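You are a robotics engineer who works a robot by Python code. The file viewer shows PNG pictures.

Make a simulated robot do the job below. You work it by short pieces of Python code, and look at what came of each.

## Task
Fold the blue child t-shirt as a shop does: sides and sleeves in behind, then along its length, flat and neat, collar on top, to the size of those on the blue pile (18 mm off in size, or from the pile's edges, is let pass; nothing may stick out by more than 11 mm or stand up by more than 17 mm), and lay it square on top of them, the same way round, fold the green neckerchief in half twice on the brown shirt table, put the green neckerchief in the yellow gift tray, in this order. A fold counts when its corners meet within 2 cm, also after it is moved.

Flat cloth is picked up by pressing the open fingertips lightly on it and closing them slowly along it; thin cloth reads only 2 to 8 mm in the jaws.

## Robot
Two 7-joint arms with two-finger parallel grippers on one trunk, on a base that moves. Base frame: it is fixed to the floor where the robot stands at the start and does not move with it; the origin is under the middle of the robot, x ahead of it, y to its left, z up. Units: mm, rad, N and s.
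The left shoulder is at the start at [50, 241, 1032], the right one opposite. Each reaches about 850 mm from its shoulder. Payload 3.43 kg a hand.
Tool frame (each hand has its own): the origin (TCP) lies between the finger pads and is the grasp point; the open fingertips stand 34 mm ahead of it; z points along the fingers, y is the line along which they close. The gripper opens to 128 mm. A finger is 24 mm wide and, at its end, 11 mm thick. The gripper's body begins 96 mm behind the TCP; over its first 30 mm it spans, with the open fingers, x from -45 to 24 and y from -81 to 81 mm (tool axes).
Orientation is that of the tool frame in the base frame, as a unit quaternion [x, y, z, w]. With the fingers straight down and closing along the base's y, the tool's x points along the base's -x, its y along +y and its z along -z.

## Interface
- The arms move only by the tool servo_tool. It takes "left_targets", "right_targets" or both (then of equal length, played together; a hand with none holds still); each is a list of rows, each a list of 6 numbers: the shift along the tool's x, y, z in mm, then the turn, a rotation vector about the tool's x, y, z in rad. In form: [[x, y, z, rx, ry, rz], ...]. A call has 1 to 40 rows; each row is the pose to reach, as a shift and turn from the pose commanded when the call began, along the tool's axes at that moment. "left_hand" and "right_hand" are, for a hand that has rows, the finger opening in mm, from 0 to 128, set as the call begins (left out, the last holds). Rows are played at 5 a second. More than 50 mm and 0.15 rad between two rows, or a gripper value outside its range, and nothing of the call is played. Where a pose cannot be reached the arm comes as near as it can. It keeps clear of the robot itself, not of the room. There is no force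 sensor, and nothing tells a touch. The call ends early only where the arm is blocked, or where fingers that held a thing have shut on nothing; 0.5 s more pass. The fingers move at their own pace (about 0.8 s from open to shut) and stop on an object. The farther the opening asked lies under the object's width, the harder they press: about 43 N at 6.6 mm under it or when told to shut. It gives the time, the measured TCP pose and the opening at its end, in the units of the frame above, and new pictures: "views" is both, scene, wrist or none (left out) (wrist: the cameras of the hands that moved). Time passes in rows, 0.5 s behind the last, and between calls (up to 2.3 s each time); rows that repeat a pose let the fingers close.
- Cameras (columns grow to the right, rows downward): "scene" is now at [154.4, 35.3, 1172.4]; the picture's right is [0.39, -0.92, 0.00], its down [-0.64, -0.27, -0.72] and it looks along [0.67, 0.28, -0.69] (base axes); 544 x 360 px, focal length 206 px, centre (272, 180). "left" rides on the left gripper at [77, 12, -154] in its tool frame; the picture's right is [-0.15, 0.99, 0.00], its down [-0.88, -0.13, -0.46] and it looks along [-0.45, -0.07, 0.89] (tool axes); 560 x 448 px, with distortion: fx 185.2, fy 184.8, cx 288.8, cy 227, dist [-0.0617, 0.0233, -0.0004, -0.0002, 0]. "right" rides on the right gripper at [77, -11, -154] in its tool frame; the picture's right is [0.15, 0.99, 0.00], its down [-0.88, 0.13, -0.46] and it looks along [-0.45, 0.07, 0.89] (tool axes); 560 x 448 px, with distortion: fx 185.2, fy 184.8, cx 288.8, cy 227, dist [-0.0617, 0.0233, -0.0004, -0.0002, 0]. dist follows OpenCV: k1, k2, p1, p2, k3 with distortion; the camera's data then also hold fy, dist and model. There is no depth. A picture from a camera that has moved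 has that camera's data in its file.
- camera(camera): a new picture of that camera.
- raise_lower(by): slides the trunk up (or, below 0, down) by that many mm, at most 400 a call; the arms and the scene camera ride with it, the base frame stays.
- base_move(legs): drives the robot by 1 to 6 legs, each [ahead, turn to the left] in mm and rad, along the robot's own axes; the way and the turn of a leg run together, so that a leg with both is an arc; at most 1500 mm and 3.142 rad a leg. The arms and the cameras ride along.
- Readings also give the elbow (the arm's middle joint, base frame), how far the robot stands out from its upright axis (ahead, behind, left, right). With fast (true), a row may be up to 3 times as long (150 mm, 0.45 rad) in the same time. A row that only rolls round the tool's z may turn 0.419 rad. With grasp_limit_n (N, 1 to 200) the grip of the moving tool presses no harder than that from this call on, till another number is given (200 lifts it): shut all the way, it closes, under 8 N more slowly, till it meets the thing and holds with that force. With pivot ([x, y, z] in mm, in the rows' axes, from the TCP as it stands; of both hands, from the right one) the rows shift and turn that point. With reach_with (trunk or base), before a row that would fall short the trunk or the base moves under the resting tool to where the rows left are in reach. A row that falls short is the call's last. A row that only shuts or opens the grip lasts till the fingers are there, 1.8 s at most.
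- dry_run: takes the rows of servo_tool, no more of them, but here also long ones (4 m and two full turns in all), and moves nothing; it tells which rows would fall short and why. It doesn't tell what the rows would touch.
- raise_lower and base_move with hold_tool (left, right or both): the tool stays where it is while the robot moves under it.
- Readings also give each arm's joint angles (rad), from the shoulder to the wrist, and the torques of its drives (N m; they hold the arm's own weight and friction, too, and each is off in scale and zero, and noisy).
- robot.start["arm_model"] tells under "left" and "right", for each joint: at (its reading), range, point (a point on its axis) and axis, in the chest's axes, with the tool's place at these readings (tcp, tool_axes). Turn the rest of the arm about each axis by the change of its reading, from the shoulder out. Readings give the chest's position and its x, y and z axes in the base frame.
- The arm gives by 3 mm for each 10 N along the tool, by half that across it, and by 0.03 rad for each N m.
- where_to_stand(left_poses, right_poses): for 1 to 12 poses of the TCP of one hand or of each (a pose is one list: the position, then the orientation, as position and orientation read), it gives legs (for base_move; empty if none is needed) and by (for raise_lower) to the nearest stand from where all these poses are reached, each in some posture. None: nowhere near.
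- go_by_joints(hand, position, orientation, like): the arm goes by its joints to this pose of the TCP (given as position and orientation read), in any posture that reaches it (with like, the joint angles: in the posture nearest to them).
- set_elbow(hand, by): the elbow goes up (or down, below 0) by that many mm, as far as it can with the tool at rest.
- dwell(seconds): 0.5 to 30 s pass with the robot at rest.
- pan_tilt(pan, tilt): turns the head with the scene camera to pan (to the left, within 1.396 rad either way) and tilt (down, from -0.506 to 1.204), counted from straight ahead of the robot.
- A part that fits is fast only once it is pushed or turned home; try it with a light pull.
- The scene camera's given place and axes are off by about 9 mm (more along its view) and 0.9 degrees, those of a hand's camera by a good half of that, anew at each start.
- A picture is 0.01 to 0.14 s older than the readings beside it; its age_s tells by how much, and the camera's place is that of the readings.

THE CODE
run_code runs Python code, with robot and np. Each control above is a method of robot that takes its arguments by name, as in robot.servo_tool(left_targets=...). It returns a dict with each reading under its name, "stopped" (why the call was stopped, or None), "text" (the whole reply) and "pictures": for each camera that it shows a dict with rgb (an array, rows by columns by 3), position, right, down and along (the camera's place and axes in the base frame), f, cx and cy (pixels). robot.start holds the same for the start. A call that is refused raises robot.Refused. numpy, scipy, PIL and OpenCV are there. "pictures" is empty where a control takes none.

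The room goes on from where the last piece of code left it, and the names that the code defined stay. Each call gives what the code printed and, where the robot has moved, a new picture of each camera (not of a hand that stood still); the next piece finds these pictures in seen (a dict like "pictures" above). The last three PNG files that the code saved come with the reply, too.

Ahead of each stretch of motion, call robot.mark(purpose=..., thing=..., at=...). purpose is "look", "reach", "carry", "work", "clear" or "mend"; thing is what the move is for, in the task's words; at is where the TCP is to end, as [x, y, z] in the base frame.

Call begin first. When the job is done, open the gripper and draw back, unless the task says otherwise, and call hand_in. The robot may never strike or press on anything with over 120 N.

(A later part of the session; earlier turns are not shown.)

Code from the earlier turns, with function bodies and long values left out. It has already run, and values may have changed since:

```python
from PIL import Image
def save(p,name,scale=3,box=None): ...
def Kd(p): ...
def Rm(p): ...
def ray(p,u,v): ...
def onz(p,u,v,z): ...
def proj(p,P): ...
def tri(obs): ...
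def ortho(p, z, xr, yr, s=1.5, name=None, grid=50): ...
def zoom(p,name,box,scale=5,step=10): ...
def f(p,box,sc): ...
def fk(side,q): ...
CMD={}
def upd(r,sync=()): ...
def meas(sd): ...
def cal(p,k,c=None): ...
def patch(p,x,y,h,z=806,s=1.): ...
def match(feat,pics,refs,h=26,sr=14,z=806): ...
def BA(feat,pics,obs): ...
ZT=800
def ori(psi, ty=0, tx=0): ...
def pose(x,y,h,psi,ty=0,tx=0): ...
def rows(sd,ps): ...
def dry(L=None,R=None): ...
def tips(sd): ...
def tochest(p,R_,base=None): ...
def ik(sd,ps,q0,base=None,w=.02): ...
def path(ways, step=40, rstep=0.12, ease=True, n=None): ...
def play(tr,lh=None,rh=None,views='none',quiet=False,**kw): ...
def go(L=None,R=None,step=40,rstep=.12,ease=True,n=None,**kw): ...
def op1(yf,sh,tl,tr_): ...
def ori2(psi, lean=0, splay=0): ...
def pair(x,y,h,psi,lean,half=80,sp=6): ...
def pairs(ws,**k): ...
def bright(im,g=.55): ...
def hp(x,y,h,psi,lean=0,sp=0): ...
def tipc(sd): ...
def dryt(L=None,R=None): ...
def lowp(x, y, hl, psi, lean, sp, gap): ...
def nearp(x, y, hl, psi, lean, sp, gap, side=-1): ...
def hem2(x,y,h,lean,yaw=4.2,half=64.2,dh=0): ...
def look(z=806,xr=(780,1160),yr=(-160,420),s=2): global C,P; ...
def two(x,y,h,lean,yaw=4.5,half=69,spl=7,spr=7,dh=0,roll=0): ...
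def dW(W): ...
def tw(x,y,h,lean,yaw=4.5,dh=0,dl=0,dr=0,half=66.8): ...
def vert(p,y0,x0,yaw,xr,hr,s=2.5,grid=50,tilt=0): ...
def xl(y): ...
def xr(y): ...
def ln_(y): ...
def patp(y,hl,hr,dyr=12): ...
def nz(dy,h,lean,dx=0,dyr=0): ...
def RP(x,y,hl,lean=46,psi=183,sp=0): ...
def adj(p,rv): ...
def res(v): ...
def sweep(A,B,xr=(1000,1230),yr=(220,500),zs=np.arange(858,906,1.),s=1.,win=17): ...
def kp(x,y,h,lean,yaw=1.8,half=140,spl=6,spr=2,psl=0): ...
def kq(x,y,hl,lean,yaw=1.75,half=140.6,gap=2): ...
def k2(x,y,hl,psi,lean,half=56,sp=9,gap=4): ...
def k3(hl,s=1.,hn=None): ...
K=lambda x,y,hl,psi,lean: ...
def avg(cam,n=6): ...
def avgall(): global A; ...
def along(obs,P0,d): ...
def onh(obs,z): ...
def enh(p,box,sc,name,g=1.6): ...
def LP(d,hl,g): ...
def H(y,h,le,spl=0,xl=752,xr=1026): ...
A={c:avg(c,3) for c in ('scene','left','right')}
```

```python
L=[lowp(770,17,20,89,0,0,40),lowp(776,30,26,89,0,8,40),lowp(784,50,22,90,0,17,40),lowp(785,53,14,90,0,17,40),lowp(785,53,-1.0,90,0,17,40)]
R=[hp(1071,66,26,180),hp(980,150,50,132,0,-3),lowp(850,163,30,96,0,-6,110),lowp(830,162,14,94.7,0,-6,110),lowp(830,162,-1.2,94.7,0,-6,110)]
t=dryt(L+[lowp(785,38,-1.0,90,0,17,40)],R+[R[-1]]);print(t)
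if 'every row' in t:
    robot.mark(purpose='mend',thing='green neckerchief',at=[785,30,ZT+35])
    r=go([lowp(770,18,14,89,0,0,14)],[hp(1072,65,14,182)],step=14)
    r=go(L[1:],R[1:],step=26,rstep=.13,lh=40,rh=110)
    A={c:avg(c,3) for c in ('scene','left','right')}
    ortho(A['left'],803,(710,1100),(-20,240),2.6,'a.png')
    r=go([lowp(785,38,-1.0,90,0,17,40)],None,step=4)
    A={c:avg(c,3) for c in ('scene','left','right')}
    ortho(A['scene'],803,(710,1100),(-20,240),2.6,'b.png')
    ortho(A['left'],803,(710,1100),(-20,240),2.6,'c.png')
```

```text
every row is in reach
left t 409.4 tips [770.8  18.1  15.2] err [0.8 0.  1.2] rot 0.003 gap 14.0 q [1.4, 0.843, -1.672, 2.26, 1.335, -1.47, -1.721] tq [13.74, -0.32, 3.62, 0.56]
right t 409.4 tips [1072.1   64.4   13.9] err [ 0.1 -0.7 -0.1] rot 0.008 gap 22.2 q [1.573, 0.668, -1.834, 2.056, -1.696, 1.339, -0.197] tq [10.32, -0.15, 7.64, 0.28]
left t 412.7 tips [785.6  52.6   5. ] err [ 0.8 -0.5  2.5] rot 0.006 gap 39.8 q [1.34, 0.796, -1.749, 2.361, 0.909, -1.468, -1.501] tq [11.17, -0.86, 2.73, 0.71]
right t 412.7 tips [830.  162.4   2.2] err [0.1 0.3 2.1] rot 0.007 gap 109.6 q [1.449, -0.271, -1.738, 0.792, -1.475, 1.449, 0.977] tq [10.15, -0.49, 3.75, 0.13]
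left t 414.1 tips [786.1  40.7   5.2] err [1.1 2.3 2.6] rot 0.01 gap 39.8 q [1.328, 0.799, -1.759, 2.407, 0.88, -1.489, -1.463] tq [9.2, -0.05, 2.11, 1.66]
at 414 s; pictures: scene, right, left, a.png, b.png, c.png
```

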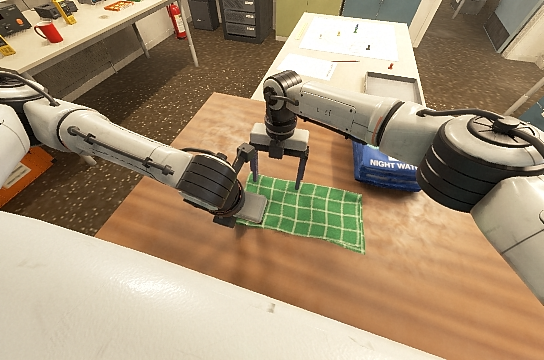

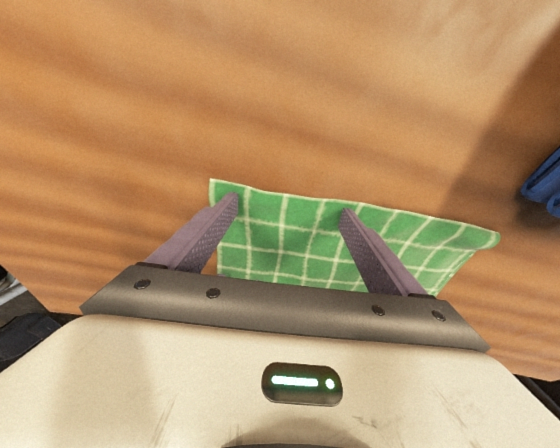

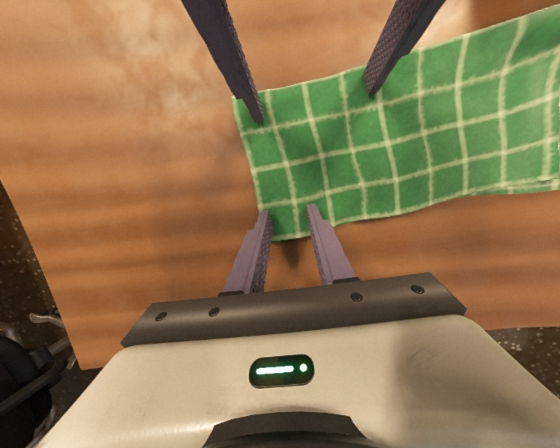

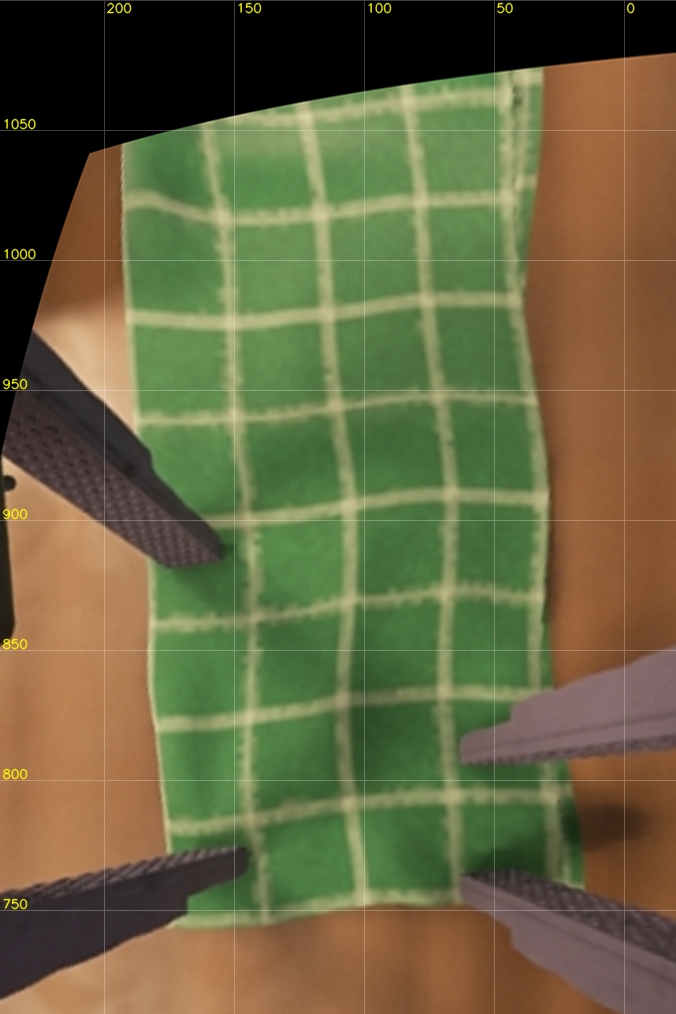

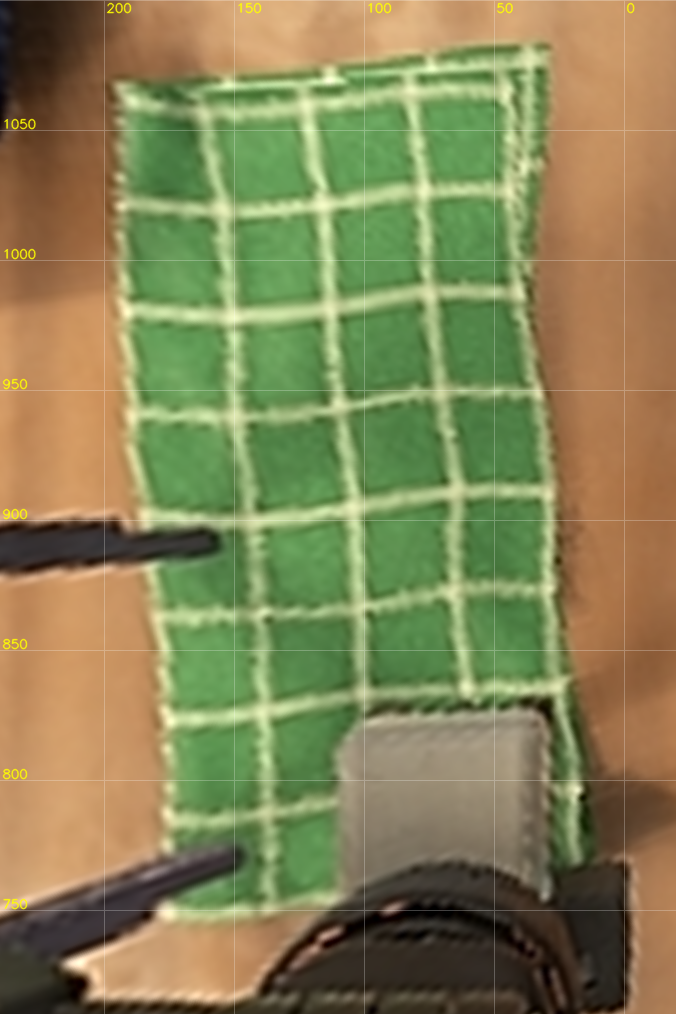

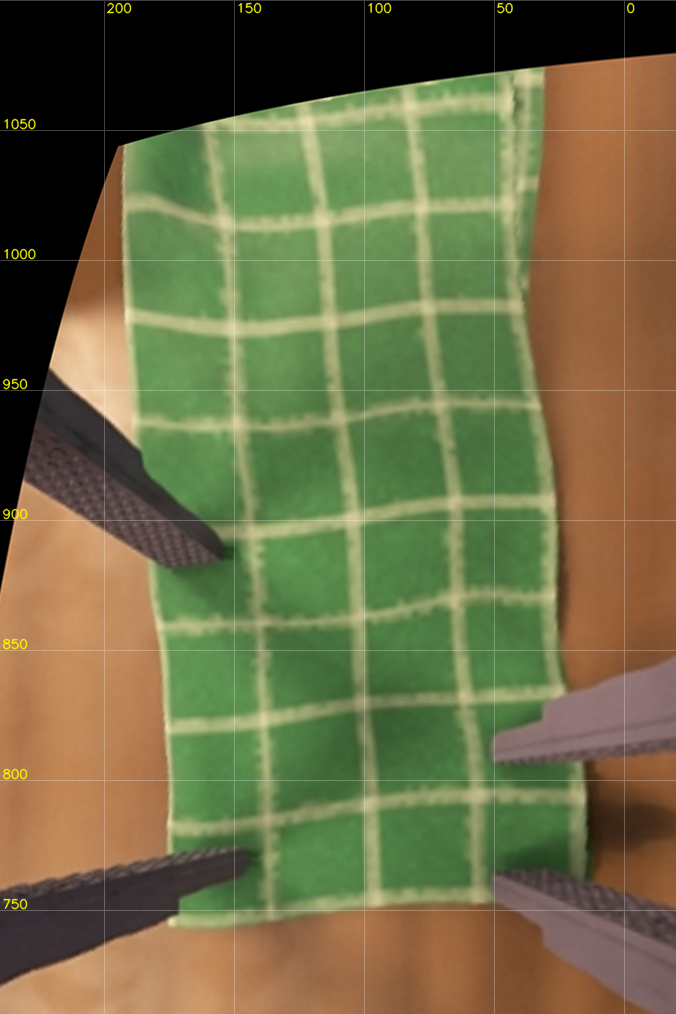

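```python
L=[lowp(785,42,24,90,0,17,40),hp(788,92,42,90,0,7),hp(850,172,42,92,0,-6),lowp(1000,176,24,92.5,0,-6,80),lowp(1025,175,12,92.5,0,-6,80),lowp(1025,175,-1.2,92.5,0,-6,80)]
R=[lowp(845,162,26,94,0,-6,110),hp(1005,140,45,92,0,0),hp(1062,70,42,90,0,13),lowp(1050,63,22,90,0,17,24),lowp(1047,62,12,90,0,17,24),lowp(1047,62,-1.0,90,0,17,24)]
t=dryt(L+[L[-1]],R+[lowp(1056,48,-1.0,90,0,17,24)]);print(t)
if 'every row' in t:
    robot.mark(purpose='mend',thing='green neckerchief',at=[1056,40,ZT+35])
    r=go([lowp(786,40,12,90,0,17,40)],[lowp(830,162,12,94.7,0,-6,110)],step=14)
    r=go(L[1:],R[1:],step=28,rstep=.12,lh=80,rh=24)
    r=go(None,[lowp(1057,47,-1.0,90,0,17,24)],step=4)
    A={c:avg(c,3) for c in ('scene','left','right')}
    ortho(A['scene'],803,(710,1110),(-20,240),2.6,'b.png')
    ortho(A['right'],803,(710,1110),(-20,240),2.6,'c.png')
```

```text
every row is in reach
left t 415.1 tips [786.3  40.2  16.6] err [0.4 0.1 1.1] rot 0.003 gap 39.8 q [1.354, 0.799, -1.733, 2.417, 0.934, -1.506, -1.468] tq [12.16, -0.76, 3.16, 0.74]
right t 415.1 tips [830.7 162.7  12.7] err [ 0.6  0.5 -0.6] rot 0.007 gap 109.6 q [1.471, -0.264, -1.73, 0.813, -1.468, 1.466, 0.988] tq [12.7, -0.7, 5.75, -0.41]
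left t 419.5 tips [1025.6  175.2    2.3] err [0.6 0.2 2.2] rot 0.001 gap 80.0 q [1.389, -0.201, -1.59, 0.822, 1.522, -1.511, -2.07] tq [18.67, -1.35, 2.57, 0.26]
right t 419.5 tips [1046.2   62.     4.8] err [-0.9 -0.2  2.3] rot 0.008 gap 21.8 q [1.574, 0.571, -1.958, 2.271, -2.128, 1.34, 1.82] tq [7.53, -0.25, 4.05, 0.85]
right t 421.3 tips [1055.7   48.9    5. ] err [-1.2  1.6  2.4] rot 0.008 gap 23.8 q [1.571, 0.609, -1.97, 2.33, -2.161, 1.353, 1.841] tq [6.13, 0.11, 2.82, 2.05]
at 421 s; pictures: scene, right, left, b.png, c.png
```

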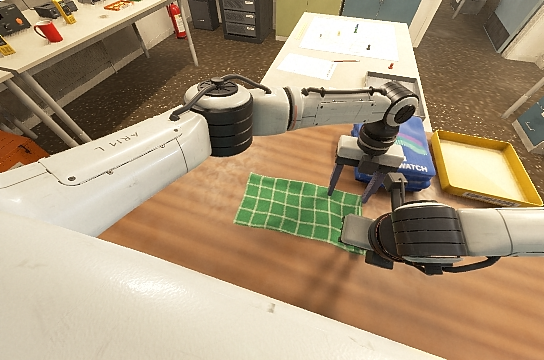

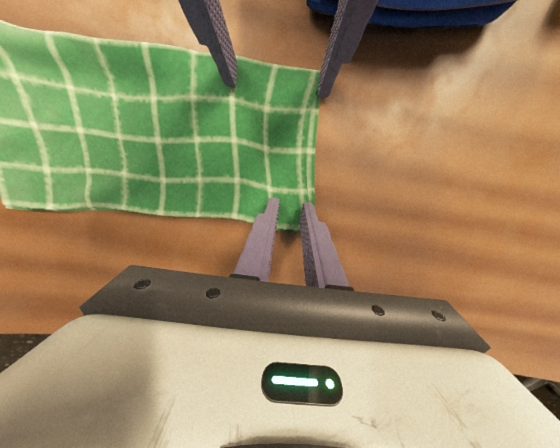

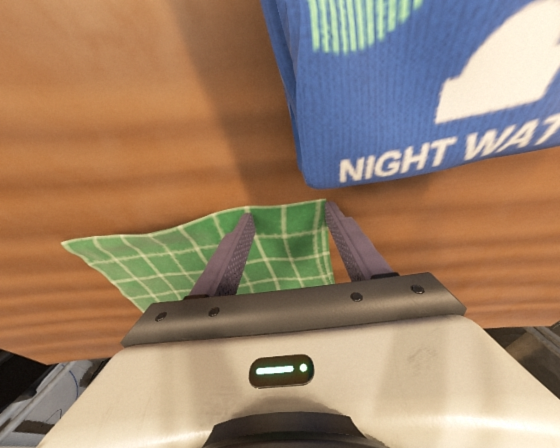

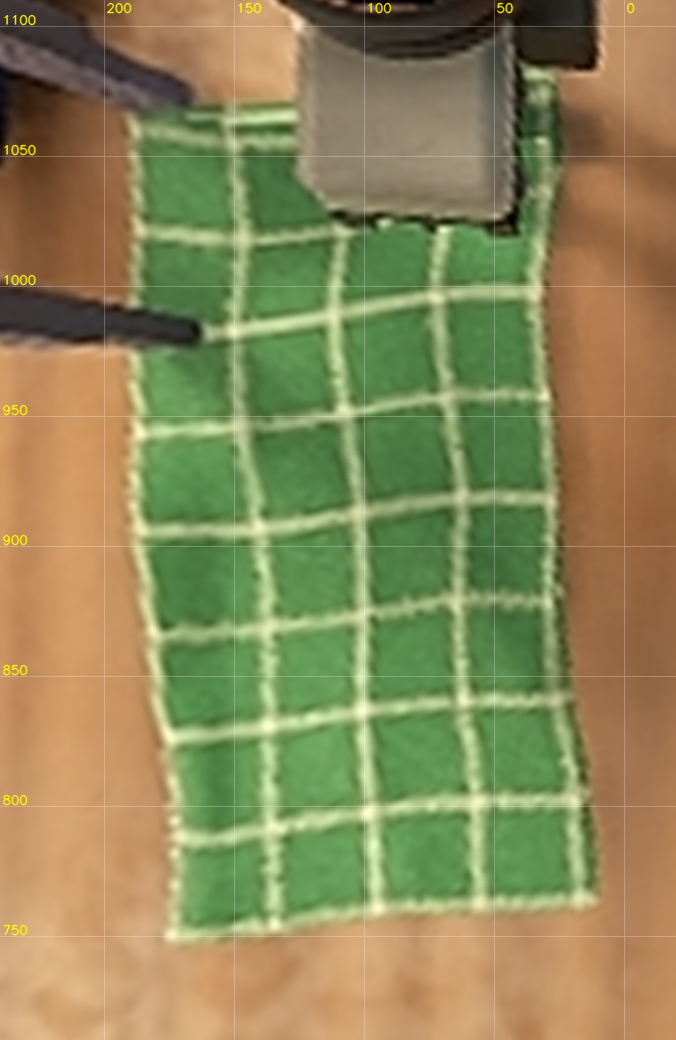

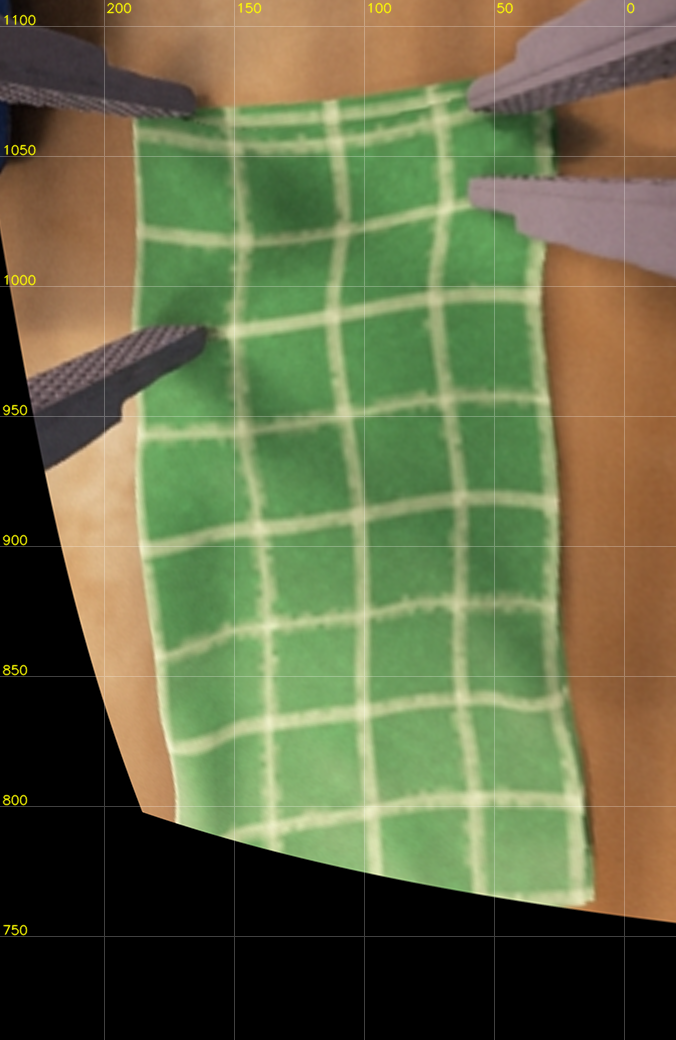

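```python
L=[lowp(1025,175,14,92.5,0,-6,80),hp(985,175,34,94,0,-6),hp(912,173,40,95,0,-6)]
R=[lowp(1056,48,14,90,0,17,24),hp(1000,42,36,93,0,11),hp(926,36,40,95,0,6)]
t=dryt(L,R);print(t)
if 'every row' in t:
    robot.mark(purpose='reach',thing='green neckerchief',at=[926,33,ZT+74])
    r=go(L[:1],R[:1],step=14)
    r=go(L[1:],R[1:],step=26,rstep=.12,lh=44,rh=44)
    A={c:avg(c,6) for c in ('scene','left','right')}
    ortho(A['scene'],803,(730,1110),(-10,220),2.7,'a.png')
    ortho(A['right'],803,(730,1110),(-10,220),2.7,'b.png')
    ortho(A['left'],803,(730,1110),(-10,220),2.7,'c.png')
```

```text
every row is in reach
left t 422.2 tips [1024.6  175.6   15.7] err [-0.3  0.6  0.4] rot 0.002 gap 80.0 q [1.426, -0.192, -1.613, 0.845, 1.569, -1.517, -2.059] tq [20.15, -1.33, 3.25, 0.14]
right t 422.2 tips [1056.2   47.7   16.7] err [ 0.2 -0.2 -0.7] rot 0.006 gap 23.8 q [1.593, 0.614, -1.946, 2.34, -2.108, 1.367, 1.827] tq [9.54, -0.26, 6.74, 0.92]
left t 424.0 tips [912.9 173.6  40.6] err [0.8 0.5 0.6] rot 0.007 gap 44.9 q [1.447, 0.206, -1.564, 1.295, 1.557, -1.557, -1.962] tq [20.54, -0.86, 4.12, 0.42]
right t 424.0 tips [925.5  35.4  39.5] err [-0.6 -0.7 -0.5] rot 0.005 gap 43.7 q [1.578, 0.195, -1.763, 1.969, -1.745, 1.408, 1.709] tq [9.96, 0.62, 7.65, 0.63]
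at 424 s; pictures: scene, right, left, a.png, b.png, c.png
```

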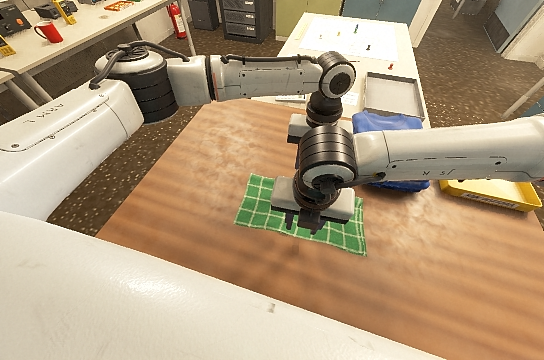

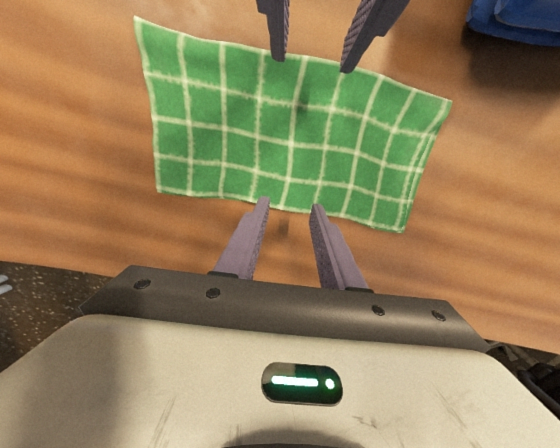

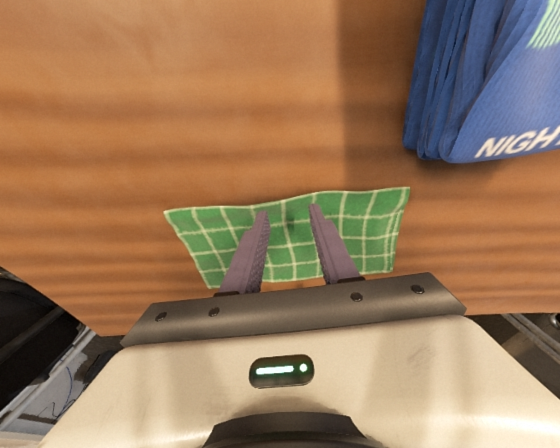

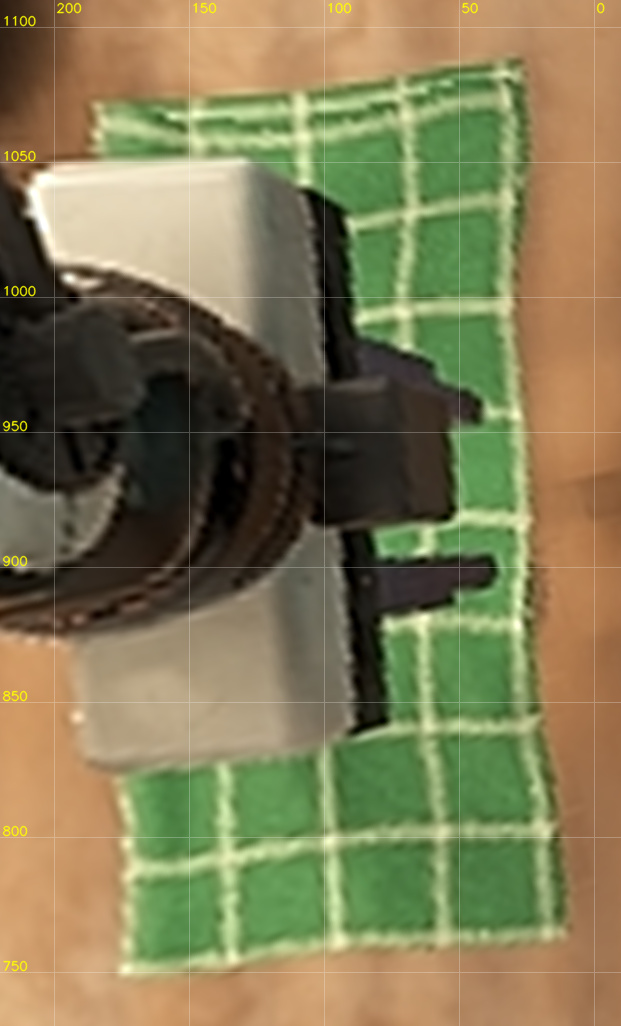

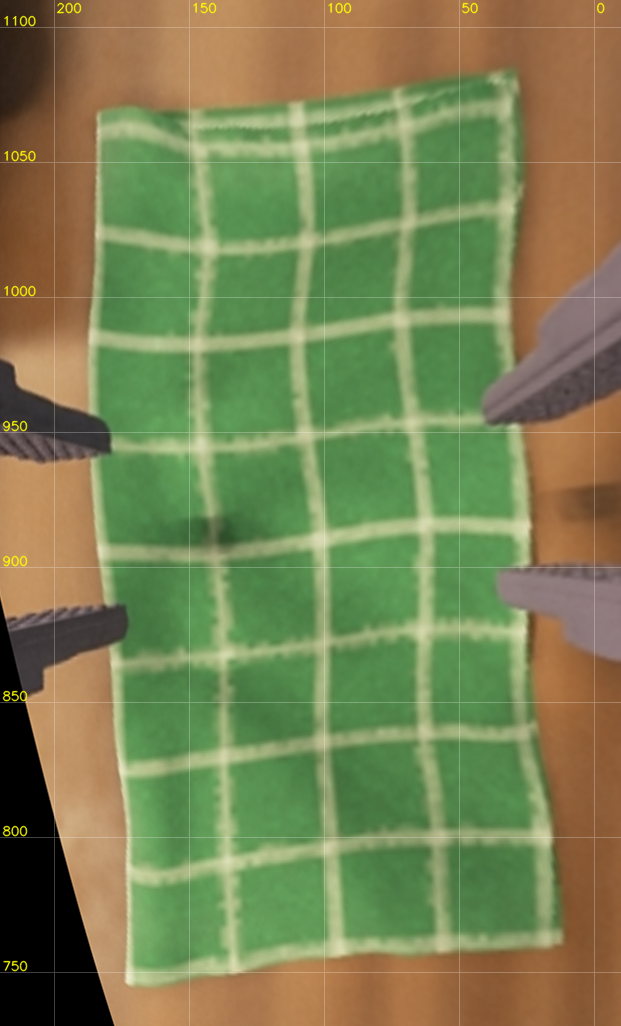

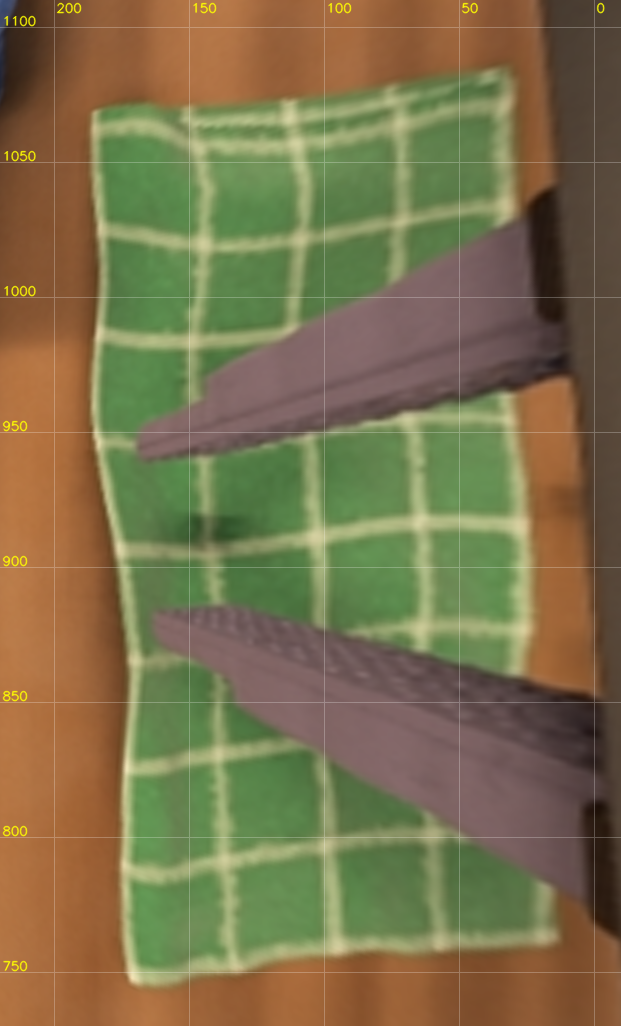

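```python
for yn,sn,sf in ((38,2,-8),(38,0,-8),(50,0,-8),(62,0,-8),(75,0,-8),(90,0,-8)):
    print(yn,sn,sf,dryt([lowp(912,169,-0.8,94,0,sf,44)],[lowp(922,yn,-0.8,94,0,sn,44)])[:170])
fr=f(A['right'],(0,0),1);fl=f(A['left'],(0,0),1)
enh(A['right'],(150,10,460,240),3.5,'a.png',1.2)
```

```text
38 2 -8 every row is in reach
38 0 -8 every row is in reach
50 0 -8 every row is in reach
62 0 -8 every row is in reach
75 0 -8 every row is in reach
90 0 -8 left hand would fall short: row 1 (row 1: the arm would meet the other arm; short by 6.0 mm and 0.0 rad; another posture of the arm reaches the last pose; with reach_with
at 424 s; pictures: scene, a.png
```

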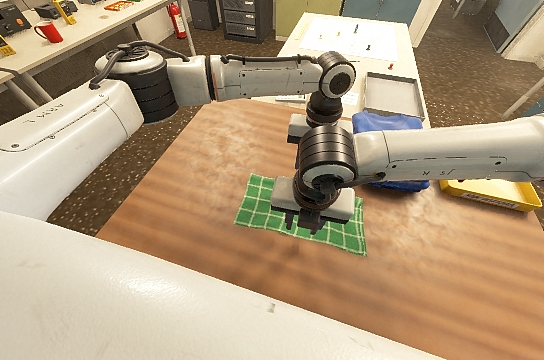

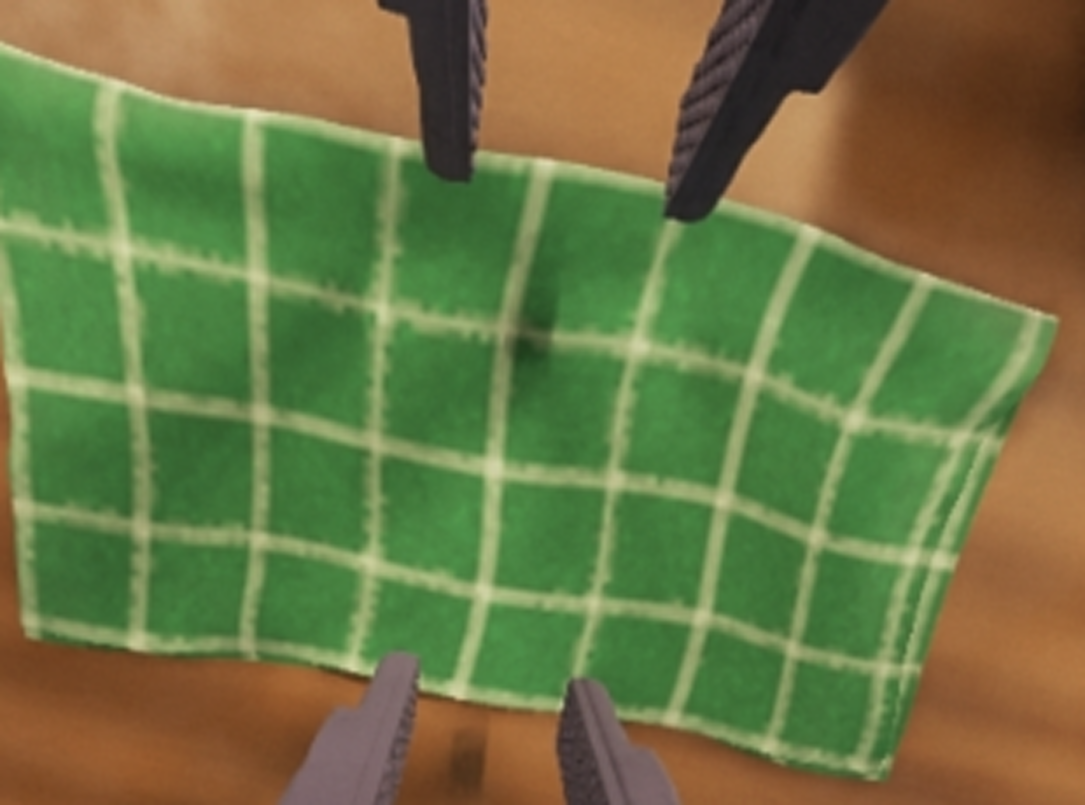

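```python
robot.mark(purpose='work',thing='green neckerchief',at=[922,37,ZT+34])
r=go([lowp(912,170,14,94.2,0,-4,44),lowp(912,170,-0.8,94.2,0,-4,44)],[lowp(922,37,14,94.2,0,0,44),lowp(922,37,-1.0,94.2,0,0,44)],step=14)
r=play({'left':[CMD['left']]*5,'right':[CMD['right']]*5},lh=28,rh=28,grasp_limit_n=7.5)
A={c:avg(c,4) for c in ('scene','left','right')}
ortho(A['scene'],803,(730,1110),(-10,220),2.7,'a.png')
ortho(A['right'],803,(730,1110),(-10,220),2.7,'b.png')
enh(A['right'],(110,0,500,260),2.8,'c.png',1.2)
```

```text
left t 425.8 tips [912.5 170.1   1.8] err [0.5 0.  1.7] rot 0.003 gap 43.7 q [1.386, 0.211, -1.6, 1.321, 1.477, -1.485, -1.95] tq [19.22, -0.93, 3.75, 0.18]
right t 425.8 tips [921.6  36.5   1.5] err [-0.4 -0.6  2.5] rot 0.006 gap 43.7 q [1.491, 0.18, -1.791, 1.831, -1.712, 1.367, 1.604] tq [9.1, -0.2, 4.91, 0.12]
left t 428.2 tips [913.3 170.1   1.8] err [1.2 0.  1.7] rot 0.004 gap 26.5 q [1.398, 0.211, -1.614, 1.323, 1.491, -1.477, -1.948] tq [17.56, -0.81, 3.25, 0.24]
right t 428.2 tips [921.7  36.7   1.5] err [-0.2 -0.5  2.5] rot 0.008 gap 27.3 q [1.492, 0.183, -1.789, 1.836, -1.712, 1.365, 1.606] tq [8.79, 0.23, 4.93, 0.32]
at 428 s; pictures: scene, right, left, a.png, b.png, c.png
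```

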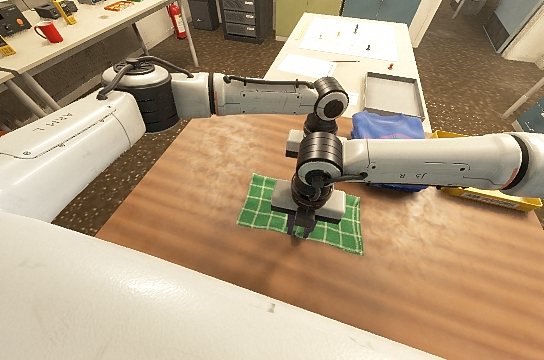

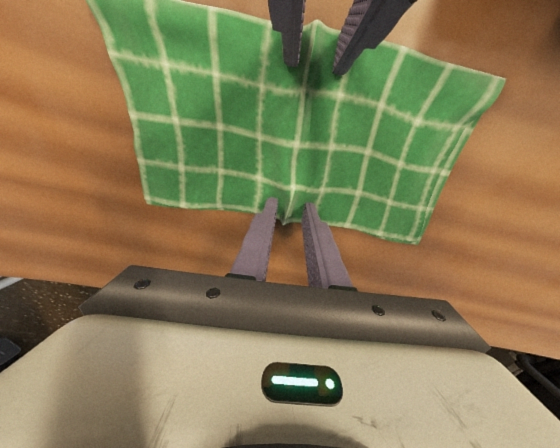

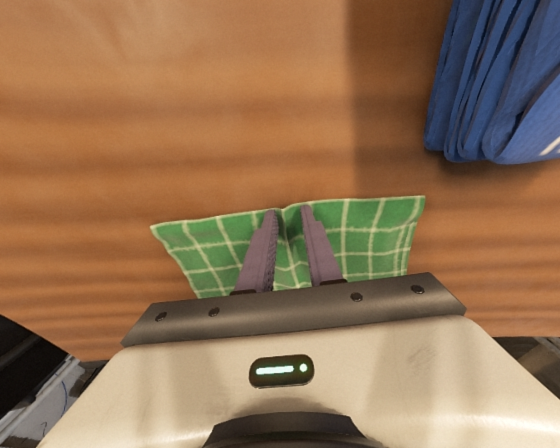

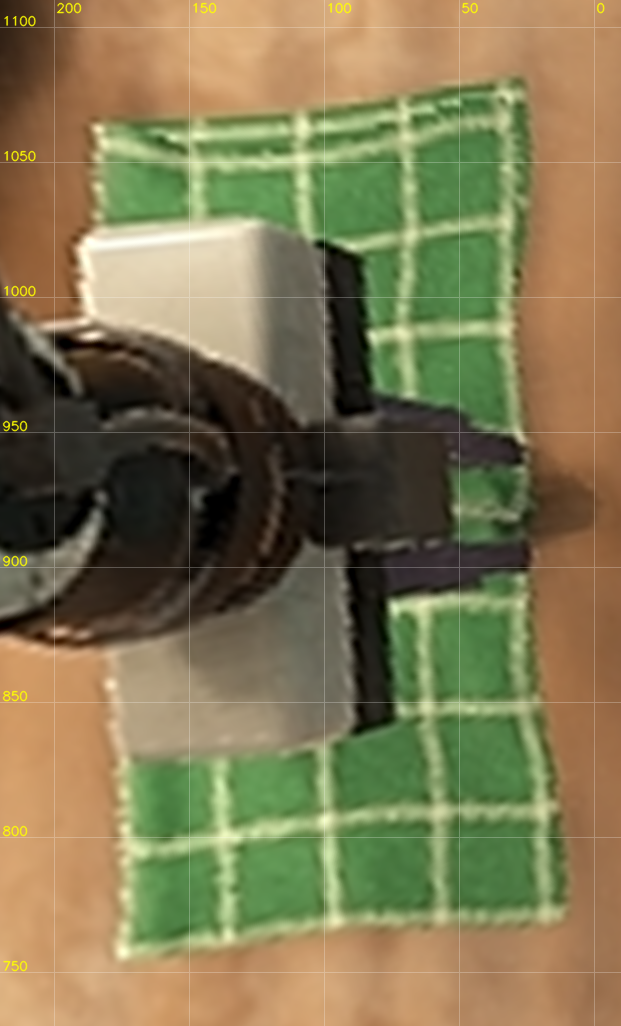

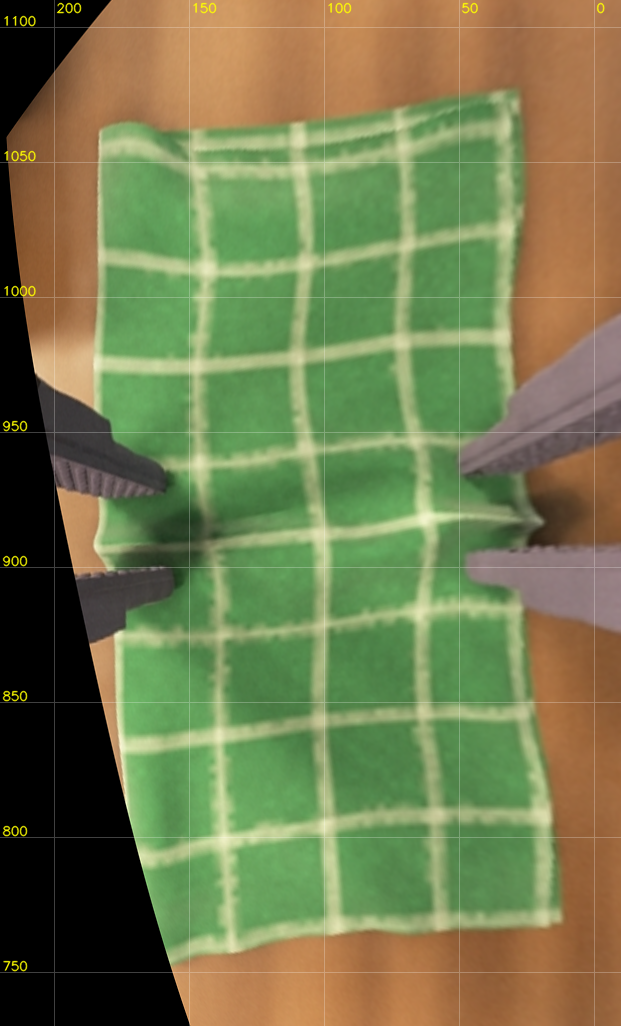

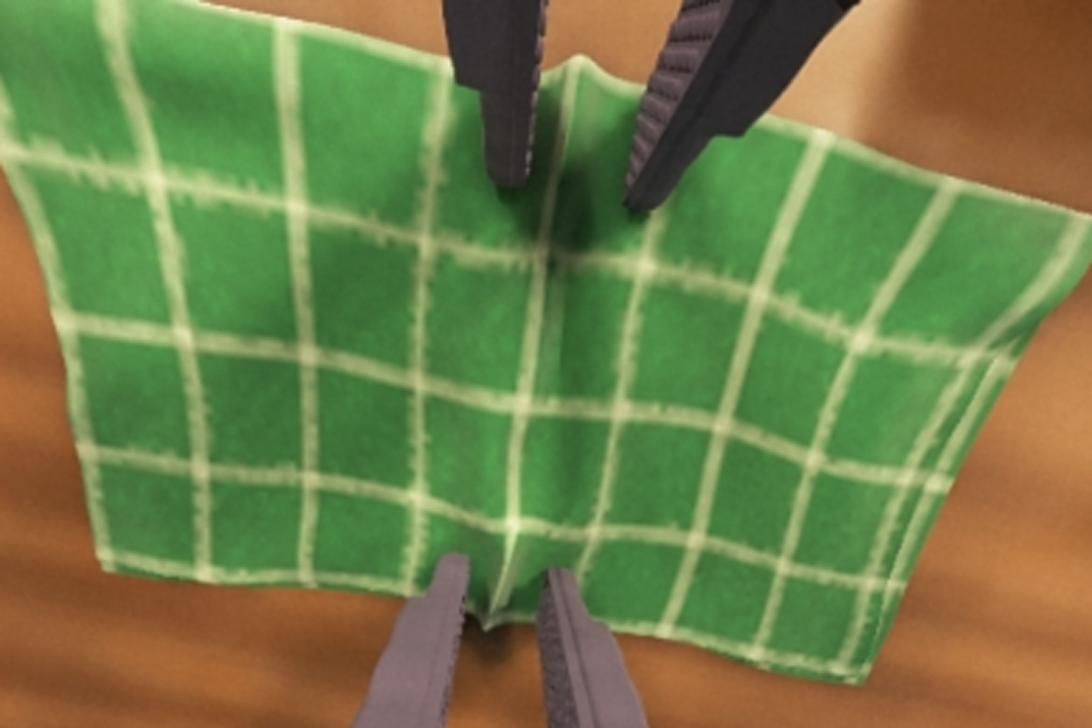

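```python
r=play({'left':[CMD['left']],'right':[CMD['right']]},lh=0,rh=0,grasp_limit_n=7.5)
A={c:avg(c,3) for c in ('scene','left','right')}
ortho(A['right'],803,(730,1110),(-10,220),2.7,'b.png')
save(robot.start['pictures']['scene'],'a.png',2.2)
from scipy.spatial.transform import Rotation as Rot_
def pq(p): return [float(v) for v in p[0]]+[float(v) for v in Rot_.from_matrix(p[1]).as_quat()]
K2=lambda x,y,hl,le:(lowp(x-66.5,y,hl,180,le,-4,4),lowp(x+66.5,y,hl,180,le,0,4))
Ws=[K2(1390,535,165,52),K2(1390,440,100,42),K2(1390,325,10,26)]
print(robot.where_to_stand(left_poses=[pq(a) for a,b in Ws],right_poses=[pq(b) for a,b in Ws])['text'])
```

```text
left t 431.1 tips [911.8 169.9   1.7] err [-0.2 -0.1  1.6] rot 0.003 gap 3.5 q [1.396, 0.215, -1.613, 1.323, 1.491, -1.478, -1.953] tq [18.43, -1.13, 3.43, -0.02]
right t 431.1 tips [920.7  37.    1.5] err [-1.5  0.   2.5] rot 0.006 gap 2.3 q [1.492, 0.173, -1.789, 1.822, -1.705, 1.372, 1.595] tq [8.9, 0.39, 4.98, 0.36]
legs: [[0.0, -1.107], [1006.2, 0.0], [0.0, 2.154]]
by: -200.0
at 431 s; pictures: scene, right, left, b.png, a.png
```

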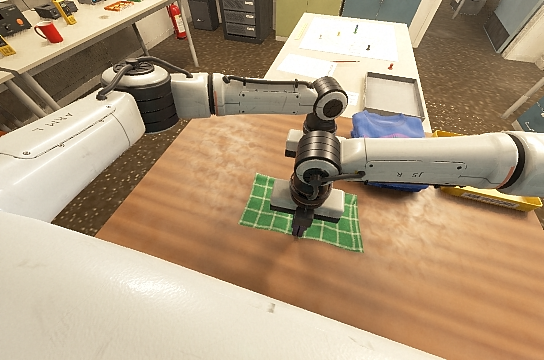

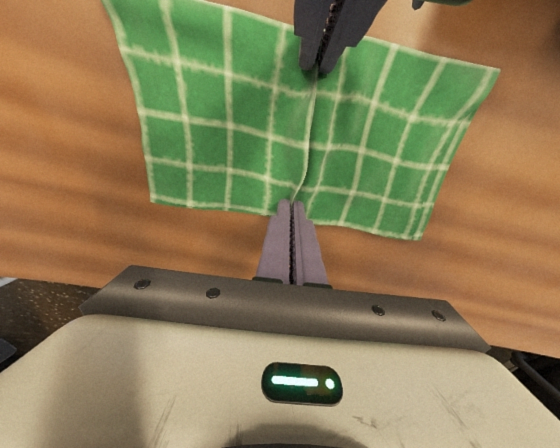

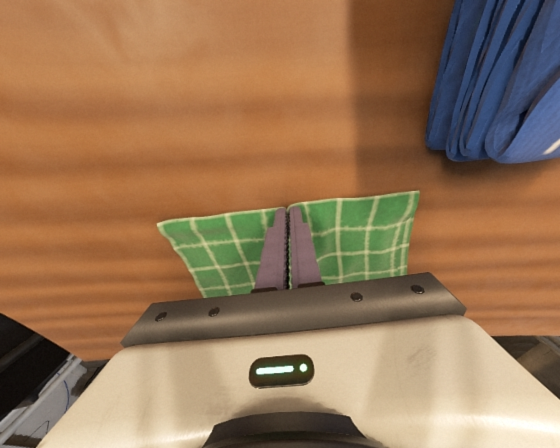

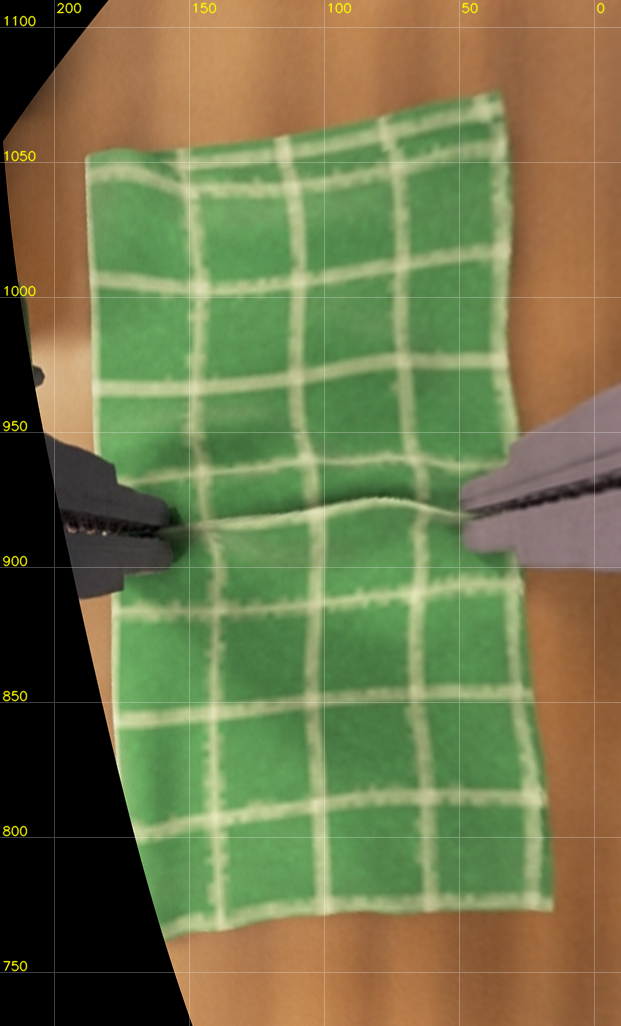

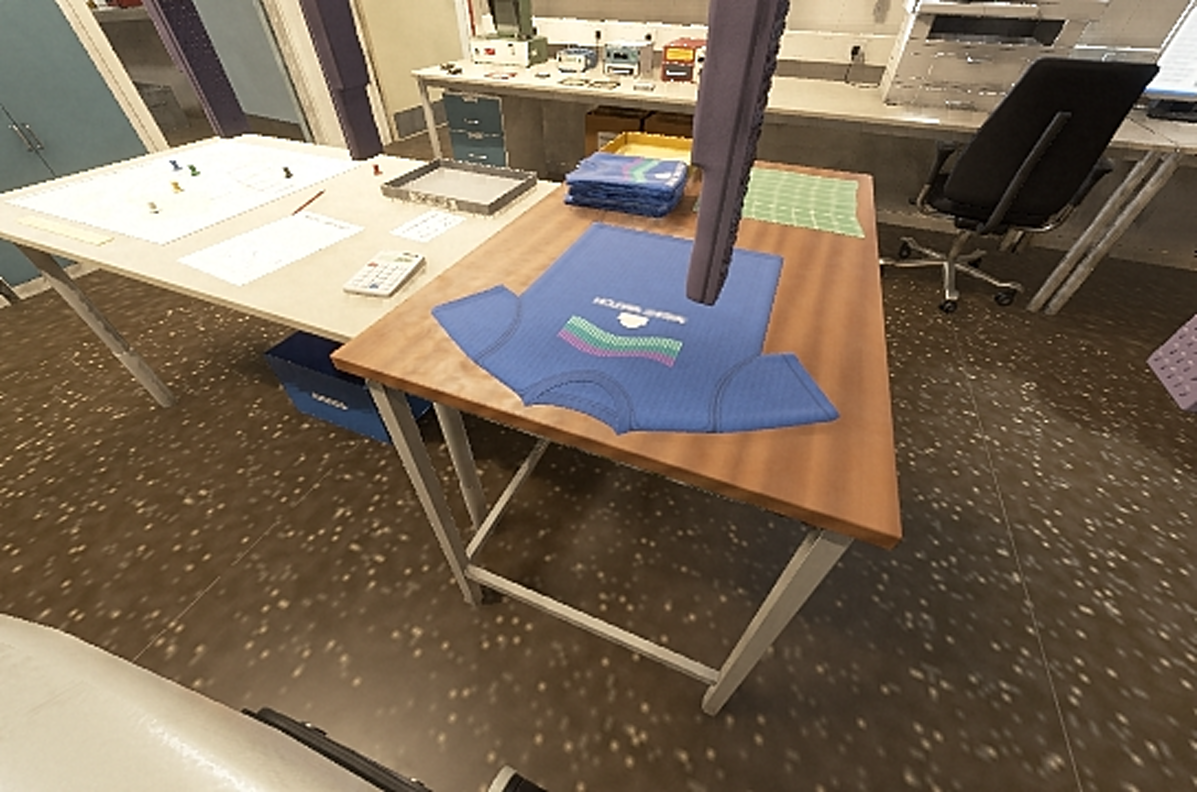

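```python
def K3(x,y,hl,psi,lean,half=66.7):
    a=np.radians(psi);d=np.array([np.cos(a),np.sin(a)])*half
    return lowp(x+d[0],y+d[1],hl,psi,lean,-4,4),lowp(x-d[0],y-d[1],hl,psi,lean,0,4)
robot.mark(purpose='work',thing='green neckerchief',at=[922,37,ZT+95])
W=[K3(917,103.5,4,94.2,0),K3(917,103.5,60,94.2,0)]
r=go([a for a,b in W],[b for a,b in W],step=16,lh=0,rh=0,grasp_limit_n=20)
A={c:avg(c,3) for c in ('scene','left','right')}
enh(A['scene'],(235,160,375,270),7,'a.png',.9);enh(A['right'],(140,0,460,260),3.3,'b.png',1.2)
```

```text
left t 432.8 tips [912.2 170.5  61.3] err [0.1 0.5 0.4] rot 0.004 gap 2.7 q [1.494, 0.227, -1.562, 1.363, 1.567, -1.571, -1.932] tq [20.57, -1.29, 4.52, -0.16]
right t 432.8 tips [922.1  37.2  59.5] err [ 0.1  0.2 -0.5] rot 0.003 gap 2.0 q [1.604, 0.192, -1.709, 1.869, -1.58, 1.44, 1.599] tq [10.24, -0.05, 7.89, -0.32]
at 433 s; pictures: scene, right, left, a.png, b.png
```

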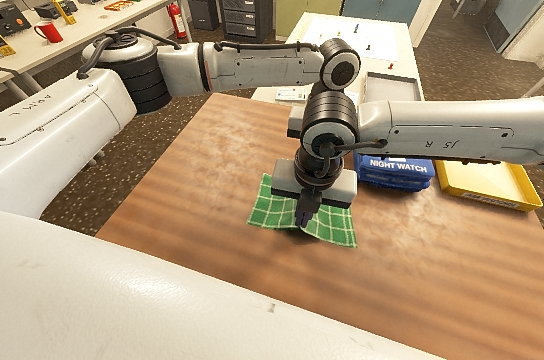

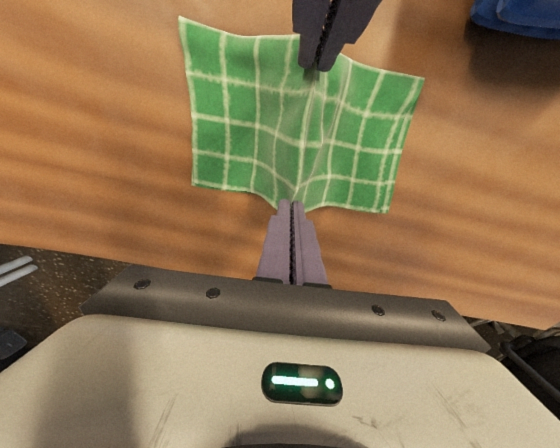

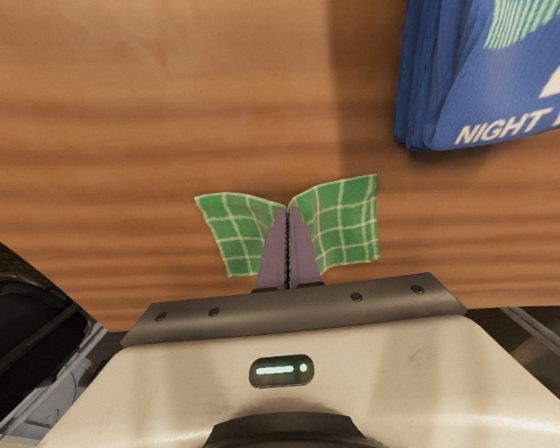

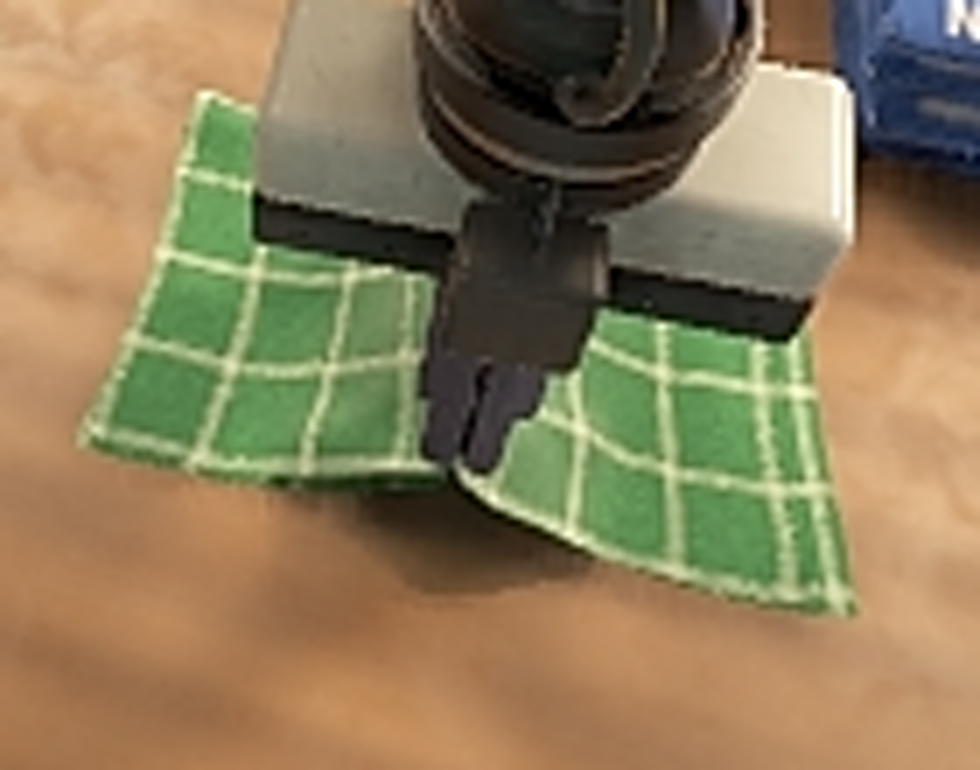

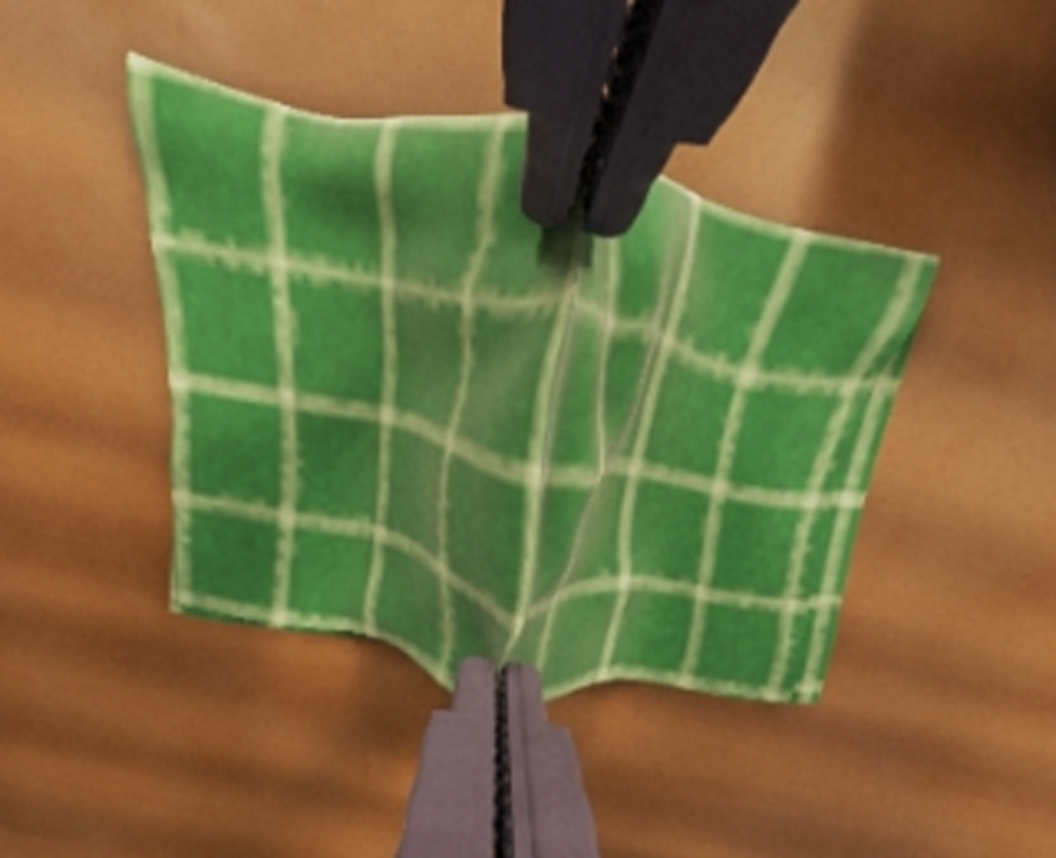

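```python
A['right']=avg('right',10);A['left']=avg('left',10);A['scene']=avg('scene',10)
a=ortho(A['right'],802,(760,1090),(0,210),3.0)
b=ortho(A['left'],802,(760,1090),(0,210),3.0)
Image.fromarray(np.hstack([a,b])).save('a.png')
a=ortho(A['right'],802,(1010,1080),(15,85),8,grid=10)
b=ortho(A['scene'],802,(1010,1080),(15,85),8,grid=10)
Image.fromarray(np.hstack([a,b])).save('b.png')
```

```text
at 433 s; pictures: a.png, b.png
```

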